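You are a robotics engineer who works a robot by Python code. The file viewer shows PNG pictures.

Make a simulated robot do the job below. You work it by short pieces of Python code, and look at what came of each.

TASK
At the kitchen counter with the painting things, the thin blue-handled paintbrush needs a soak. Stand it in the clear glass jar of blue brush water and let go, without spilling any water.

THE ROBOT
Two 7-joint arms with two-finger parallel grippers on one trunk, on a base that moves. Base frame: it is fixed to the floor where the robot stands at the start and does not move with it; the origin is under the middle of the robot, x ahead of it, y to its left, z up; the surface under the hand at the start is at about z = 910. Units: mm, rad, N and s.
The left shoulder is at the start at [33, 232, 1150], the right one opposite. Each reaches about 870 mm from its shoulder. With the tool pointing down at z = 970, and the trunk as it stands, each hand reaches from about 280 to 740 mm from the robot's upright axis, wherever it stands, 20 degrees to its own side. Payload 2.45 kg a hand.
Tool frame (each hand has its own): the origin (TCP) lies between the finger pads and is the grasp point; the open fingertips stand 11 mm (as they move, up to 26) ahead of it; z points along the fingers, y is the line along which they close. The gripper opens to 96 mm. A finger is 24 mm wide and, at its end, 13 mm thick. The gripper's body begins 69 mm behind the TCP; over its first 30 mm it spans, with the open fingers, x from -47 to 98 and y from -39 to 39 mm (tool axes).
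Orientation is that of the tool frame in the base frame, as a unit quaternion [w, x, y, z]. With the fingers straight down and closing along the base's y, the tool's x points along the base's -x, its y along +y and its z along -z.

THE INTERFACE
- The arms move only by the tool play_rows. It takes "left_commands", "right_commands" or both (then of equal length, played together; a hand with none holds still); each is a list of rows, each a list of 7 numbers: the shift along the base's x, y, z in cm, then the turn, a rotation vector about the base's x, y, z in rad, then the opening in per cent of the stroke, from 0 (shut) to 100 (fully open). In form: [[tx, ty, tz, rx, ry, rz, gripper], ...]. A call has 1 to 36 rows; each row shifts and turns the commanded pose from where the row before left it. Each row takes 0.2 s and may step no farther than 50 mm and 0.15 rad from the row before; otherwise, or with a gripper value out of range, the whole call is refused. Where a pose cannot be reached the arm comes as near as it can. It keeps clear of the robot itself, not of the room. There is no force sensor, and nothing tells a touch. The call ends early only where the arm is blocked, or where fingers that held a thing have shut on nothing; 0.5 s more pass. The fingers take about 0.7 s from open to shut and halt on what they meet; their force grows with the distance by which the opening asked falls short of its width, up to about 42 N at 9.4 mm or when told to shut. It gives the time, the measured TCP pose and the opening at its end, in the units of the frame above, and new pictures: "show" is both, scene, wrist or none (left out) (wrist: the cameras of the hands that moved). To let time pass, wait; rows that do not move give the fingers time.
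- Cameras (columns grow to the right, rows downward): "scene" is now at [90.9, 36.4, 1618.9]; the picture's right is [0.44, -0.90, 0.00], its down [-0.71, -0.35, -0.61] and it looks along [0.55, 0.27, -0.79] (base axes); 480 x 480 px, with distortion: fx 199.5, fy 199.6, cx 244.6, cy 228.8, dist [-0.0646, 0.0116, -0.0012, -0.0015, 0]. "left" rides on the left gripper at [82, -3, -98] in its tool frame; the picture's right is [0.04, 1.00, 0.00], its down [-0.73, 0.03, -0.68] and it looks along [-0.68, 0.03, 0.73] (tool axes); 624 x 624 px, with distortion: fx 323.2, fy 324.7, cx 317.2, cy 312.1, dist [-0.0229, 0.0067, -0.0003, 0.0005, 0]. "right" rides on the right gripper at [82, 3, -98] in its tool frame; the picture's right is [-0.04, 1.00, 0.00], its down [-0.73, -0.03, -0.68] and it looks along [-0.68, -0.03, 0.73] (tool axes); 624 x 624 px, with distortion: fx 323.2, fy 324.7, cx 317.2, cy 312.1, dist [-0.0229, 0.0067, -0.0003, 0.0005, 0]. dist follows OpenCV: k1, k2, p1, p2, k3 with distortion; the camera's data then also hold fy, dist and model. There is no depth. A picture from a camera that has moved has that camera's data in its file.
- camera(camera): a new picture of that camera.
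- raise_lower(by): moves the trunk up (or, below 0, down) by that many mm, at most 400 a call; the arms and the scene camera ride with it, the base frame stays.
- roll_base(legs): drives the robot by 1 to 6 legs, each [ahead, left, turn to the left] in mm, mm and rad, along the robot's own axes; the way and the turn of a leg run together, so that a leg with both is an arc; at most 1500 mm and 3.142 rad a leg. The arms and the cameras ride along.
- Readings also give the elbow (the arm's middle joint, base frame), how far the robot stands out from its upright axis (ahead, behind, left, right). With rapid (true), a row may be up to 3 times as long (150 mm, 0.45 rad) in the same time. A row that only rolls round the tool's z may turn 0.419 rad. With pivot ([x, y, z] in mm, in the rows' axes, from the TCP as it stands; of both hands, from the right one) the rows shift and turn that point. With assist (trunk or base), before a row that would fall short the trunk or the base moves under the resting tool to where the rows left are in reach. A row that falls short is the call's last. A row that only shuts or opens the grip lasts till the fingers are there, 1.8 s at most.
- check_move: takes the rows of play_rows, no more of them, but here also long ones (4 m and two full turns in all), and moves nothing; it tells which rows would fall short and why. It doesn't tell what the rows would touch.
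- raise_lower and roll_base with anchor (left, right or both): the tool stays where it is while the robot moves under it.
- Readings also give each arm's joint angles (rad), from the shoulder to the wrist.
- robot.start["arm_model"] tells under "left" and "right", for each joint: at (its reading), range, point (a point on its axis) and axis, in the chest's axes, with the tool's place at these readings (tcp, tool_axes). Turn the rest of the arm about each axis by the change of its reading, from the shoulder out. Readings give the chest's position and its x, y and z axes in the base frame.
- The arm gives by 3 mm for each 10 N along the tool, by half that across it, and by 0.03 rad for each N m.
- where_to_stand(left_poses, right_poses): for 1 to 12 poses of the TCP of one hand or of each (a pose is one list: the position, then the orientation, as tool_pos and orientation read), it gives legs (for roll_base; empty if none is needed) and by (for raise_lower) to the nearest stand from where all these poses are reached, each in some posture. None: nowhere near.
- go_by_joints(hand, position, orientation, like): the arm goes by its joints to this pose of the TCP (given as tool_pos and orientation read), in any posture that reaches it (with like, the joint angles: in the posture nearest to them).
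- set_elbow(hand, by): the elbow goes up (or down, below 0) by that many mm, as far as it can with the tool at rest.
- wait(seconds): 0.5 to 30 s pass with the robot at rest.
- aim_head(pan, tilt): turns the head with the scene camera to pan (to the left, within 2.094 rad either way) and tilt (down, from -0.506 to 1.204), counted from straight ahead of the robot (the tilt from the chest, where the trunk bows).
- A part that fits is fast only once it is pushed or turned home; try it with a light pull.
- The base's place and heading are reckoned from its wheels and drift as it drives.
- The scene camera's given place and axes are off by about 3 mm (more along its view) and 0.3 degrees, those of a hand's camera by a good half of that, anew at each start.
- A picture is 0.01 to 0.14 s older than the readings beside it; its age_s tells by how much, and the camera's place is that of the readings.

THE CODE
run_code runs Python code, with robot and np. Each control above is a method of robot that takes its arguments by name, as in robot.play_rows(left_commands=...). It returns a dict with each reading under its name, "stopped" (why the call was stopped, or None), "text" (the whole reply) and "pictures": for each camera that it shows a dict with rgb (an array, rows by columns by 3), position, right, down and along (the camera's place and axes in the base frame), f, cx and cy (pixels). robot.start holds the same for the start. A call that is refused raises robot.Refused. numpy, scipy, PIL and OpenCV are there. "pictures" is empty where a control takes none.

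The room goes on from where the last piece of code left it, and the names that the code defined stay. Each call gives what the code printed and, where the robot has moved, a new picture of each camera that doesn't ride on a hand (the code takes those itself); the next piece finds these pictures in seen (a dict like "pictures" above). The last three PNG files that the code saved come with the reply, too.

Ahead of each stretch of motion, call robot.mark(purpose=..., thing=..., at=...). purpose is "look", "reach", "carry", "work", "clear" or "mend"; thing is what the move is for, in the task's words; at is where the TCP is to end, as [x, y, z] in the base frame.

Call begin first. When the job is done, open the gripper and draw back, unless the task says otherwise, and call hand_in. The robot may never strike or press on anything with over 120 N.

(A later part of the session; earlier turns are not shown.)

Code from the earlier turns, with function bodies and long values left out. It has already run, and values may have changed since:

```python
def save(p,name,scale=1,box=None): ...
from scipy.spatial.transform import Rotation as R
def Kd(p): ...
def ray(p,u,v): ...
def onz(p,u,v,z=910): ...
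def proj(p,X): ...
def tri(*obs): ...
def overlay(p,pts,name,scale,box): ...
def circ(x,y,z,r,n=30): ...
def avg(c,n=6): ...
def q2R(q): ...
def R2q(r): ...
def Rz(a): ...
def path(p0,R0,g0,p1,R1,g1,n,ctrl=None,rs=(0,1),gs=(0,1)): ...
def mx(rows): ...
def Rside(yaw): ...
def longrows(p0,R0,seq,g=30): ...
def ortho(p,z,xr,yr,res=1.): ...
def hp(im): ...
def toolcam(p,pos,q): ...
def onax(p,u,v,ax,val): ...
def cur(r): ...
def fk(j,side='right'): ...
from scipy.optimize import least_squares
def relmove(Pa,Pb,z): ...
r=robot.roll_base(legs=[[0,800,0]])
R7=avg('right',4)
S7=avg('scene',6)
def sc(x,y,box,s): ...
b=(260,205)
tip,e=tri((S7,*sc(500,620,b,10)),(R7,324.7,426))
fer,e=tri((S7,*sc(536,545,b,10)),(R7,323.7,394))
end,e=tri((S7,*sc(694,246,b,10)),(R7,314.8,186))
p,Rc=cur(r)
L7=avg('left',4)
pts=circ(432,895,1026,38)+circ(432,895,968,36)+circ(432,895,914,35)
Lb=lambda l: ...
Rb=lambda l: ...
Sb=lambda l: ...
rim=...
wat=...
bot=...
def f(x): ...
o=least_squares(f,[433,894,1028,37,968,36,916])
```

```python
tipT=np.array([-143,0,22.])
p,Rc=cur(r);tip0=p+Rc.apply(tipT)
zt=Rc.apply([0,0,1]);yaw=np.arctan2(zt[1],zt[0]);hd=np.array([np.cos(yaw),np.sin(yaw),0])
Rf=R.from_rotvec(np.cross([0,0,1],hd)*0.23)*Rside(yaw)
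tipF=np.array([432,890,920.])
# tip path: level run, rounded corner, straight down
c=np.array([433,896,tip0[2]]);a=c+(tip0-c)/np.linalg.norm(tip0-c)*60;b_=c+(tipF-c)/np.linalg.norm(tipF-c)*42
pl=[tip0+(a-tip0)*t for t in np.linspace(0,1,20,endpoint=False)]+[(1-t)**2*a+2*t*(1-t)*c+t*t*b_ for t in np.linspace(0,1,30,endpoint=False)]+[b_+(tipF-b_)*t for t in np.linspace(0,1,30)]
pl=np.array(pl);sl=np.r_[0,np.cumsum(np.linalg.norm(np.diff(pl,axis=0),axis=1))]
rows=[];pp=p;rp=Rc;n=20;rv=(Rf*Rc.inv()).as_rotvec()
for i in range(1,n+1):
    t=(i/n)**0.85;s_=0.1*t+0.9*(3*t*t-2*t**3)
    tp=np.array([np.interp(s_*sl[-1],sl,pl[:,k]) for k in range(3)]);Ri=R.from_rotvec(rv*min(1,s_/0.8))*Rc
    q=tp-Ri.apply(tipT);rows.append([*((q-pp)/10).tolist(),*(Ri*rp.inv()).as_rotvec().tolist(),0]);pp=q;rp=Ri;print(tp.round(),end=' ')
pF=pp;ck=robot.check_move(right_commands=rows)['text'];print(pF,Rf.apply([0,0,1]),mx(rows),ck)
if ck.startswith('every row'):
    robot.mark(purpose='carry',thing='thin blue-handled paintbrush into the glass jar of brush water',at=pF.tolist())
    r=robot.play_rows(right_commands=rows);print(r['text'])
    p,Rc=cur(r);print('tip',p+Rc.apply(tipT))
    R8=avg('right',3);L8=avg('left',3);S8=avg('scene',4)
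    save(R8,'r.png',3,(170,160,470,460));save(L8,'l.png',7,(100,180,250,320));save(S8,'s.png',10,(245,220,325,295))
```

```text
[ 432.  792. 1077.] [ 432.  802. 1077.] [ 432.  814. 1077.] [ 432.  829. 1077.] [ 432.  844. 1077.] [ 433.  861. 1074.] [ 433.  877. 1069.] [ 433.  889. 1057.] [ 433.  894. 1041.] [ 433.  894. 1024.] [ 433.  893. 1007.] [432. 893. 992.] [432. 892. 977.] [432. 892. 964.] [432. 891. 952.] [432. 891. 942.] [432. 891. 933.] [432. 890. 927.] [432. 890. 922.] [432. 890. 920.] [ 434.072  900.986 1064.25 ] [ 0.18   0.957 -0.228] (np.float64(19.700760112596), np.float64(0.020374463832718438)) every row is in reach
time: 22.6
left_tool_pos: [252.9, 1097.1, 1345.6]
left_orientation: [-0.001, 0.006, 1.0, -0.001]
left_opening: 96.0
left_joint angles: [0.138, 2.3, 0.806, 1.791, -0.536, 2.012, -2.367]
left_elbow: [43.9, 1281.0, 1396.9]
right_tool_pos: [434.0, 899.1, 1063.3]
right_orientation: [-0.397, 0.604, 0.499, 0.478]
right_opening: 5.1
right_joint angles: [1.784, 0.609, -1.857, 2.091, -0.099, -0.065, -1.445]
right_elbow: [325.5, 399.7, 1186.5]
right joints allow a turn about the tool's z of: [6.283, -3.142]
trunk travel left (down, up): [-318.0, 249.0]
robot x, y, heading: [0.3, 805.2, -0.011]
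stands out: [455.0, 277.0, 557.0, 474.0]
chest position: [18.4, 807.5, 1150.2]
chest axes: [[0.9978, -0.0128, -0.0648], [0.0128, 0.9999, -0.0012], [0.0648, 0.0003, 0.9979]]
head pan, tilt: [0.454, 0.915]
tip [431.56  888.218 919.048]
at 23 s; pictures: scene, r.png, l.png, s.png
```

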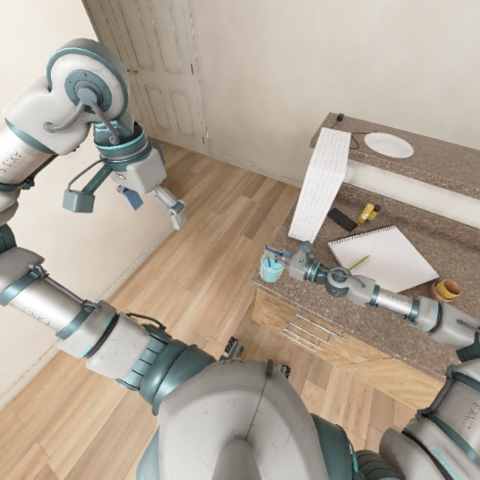

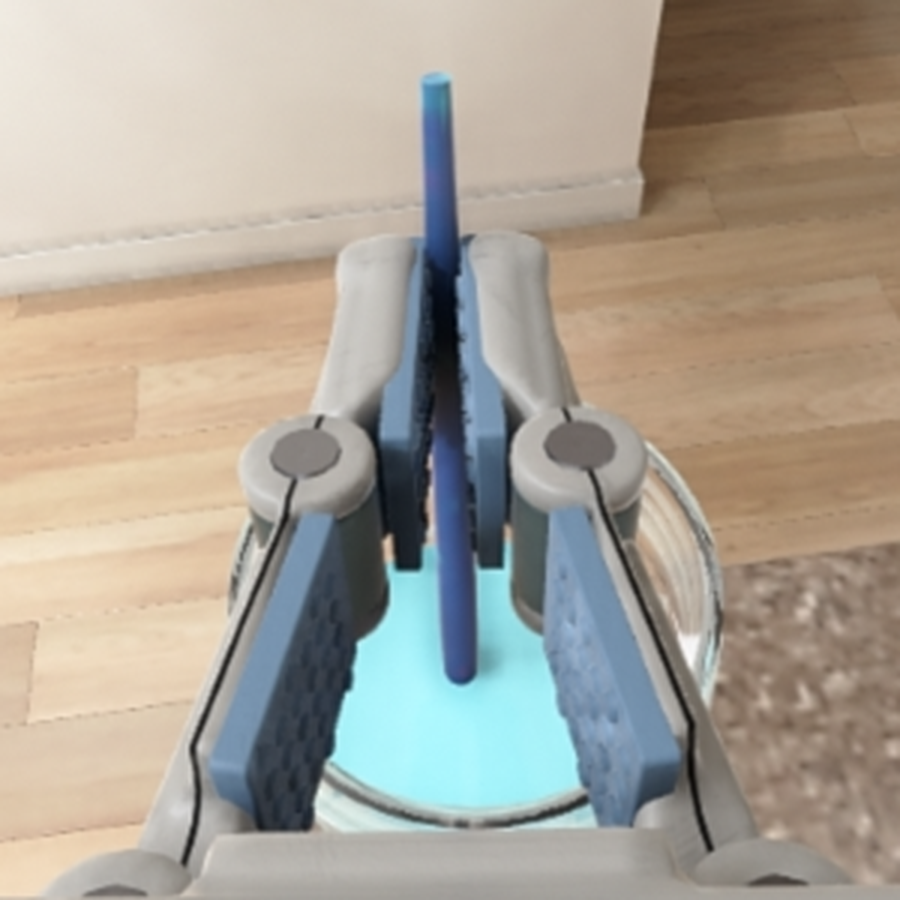

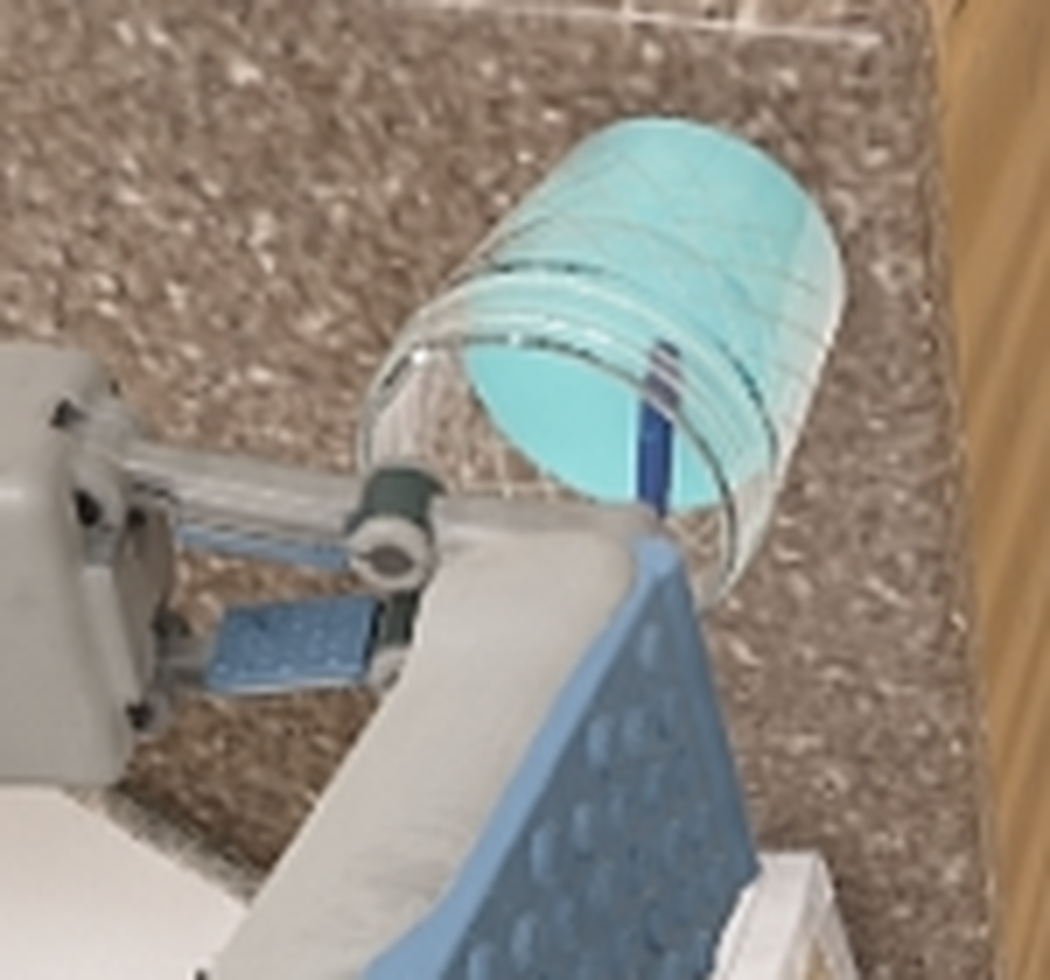

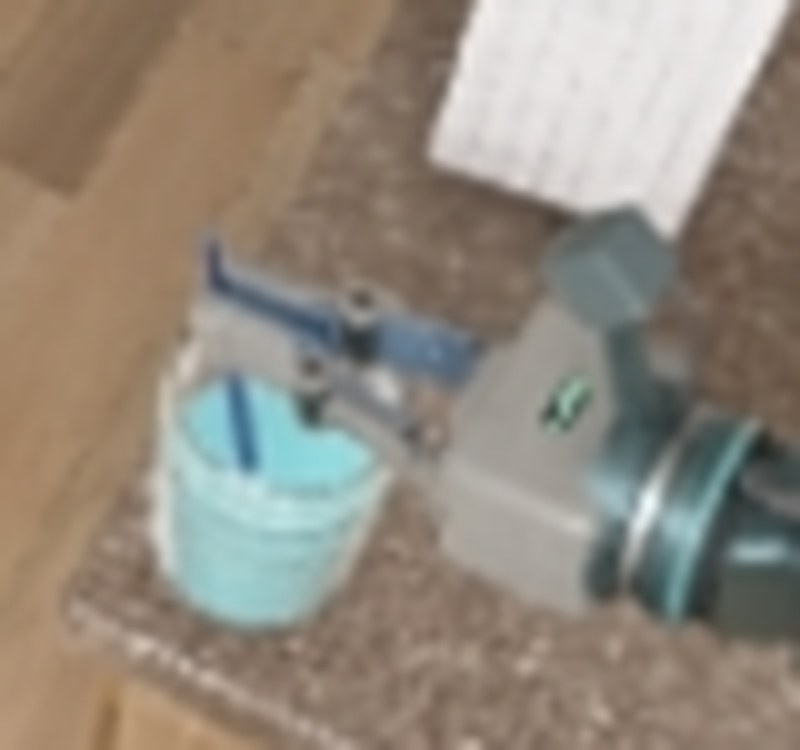

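```python
back=pF-hd*130+[0,0,110]
rows=[[0,0,0,0,0,0,45]]+path(pF,Rf,45,back,Rf,100,8,gs=(0.2,0.9))
ck=robot.check_move(right_commands=rows)['text'];print(ck)
if ck.startswith('every row'):
    robot.mark(purpose='clear',thing='thin blue-handled paintbrush',at=back.tolist())
    r=robot.play_rows(right_commands=rows);print(r['text'])
    R9=avg('right',3);L9=avg('left',3);S9=avg('scene',4)
    save(R9,'r.png',3,(170,160,470,460));save(L9,'l.png',7,(100,180,250,320));save(S9,'s.png',10,(245,220,325,295))
```

```text
every row is in reach
time: 25.2
left_tool_pos: [252.5, 1094.2, 1346.5]
left_orientation: [-0.001, 0.006, 1.0, -0.001]
left_opening: 96.0
left_joint angles: [0.136, 2.3, 0.805, 1.791, -0.536, 2.011, -2.367]
left_elbow: [43.9, 1281.0, 1396.9]
right_tool_pos: [408.4, 769.4, 1175.3]
right_orientation: [-0.399, 0.602, 0.501, 0.477]
right_opening: 95.7
right_joint angles: [2.267, 0.984, -2.063, 2.232, 0.019, 0.267, -1.34]
right_elbow: [207.2, 300.1, 1265.2]
right joints allow a turn about the tool's z of: [5.236, -2.618]
trunk travel left (down, up): [-318.0, 249.0]
robot x, y, heading: [0.3, 805.2, -0.011]
stands out: [470.0, 277.0, 556.0, 577.0]
chest position: [15.8, 805.3, 1148.9]
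chest axes: [[0.9979, -0.0127, -0.064], [0.0127, 0.9999, -0.0001], [0.064, -0.0007, 0.9979]]
head pan, tilt: [0.454, 0.915]
at 25 s; pictures: scene, r.png, l.png, s.png
```

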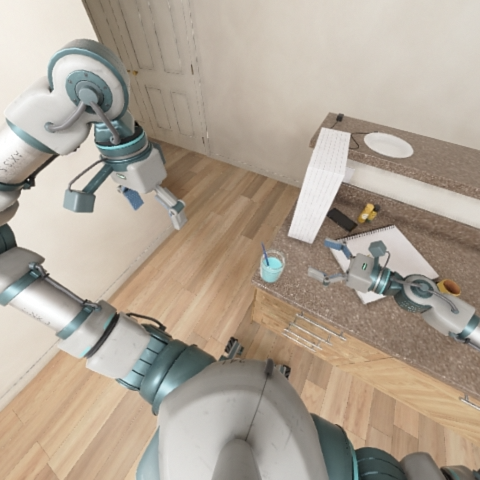

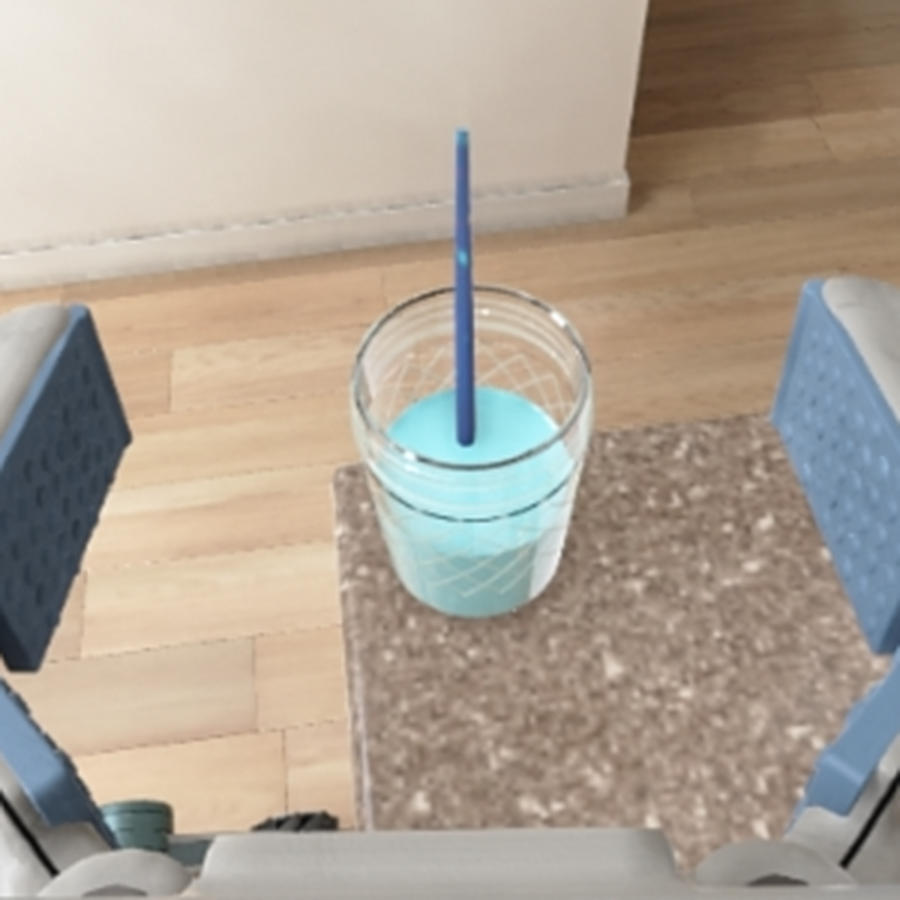

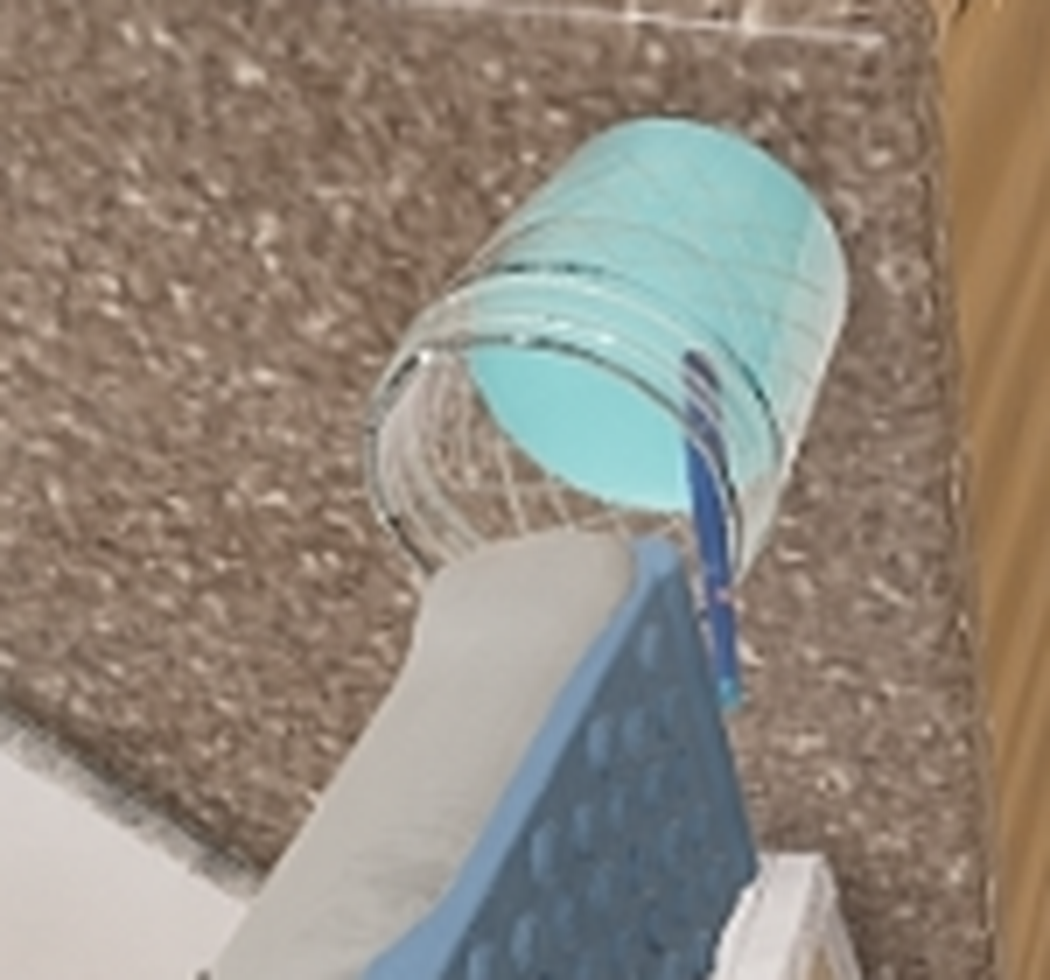

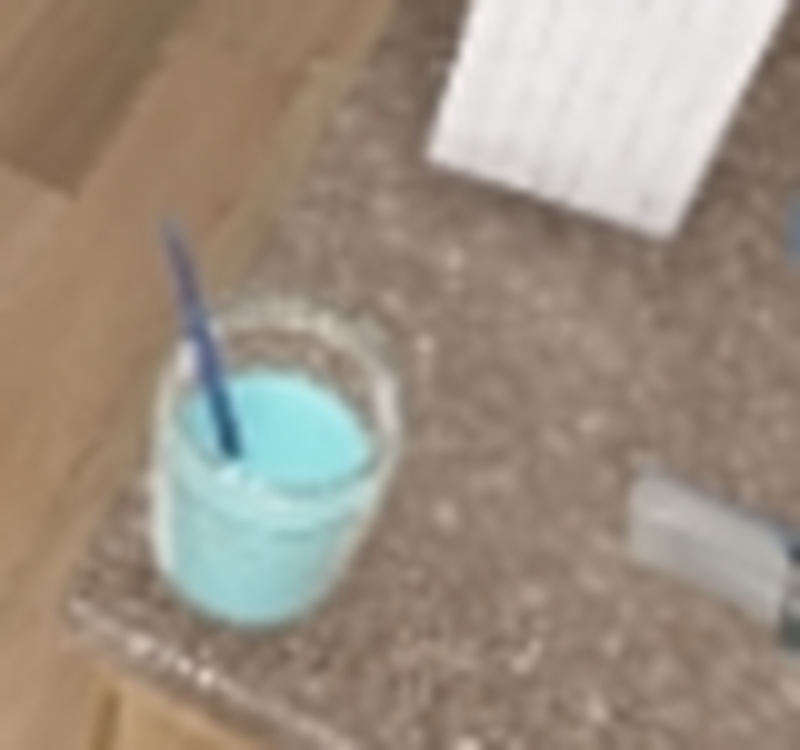

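Request:
hand_in()

```text
Handed in.
```

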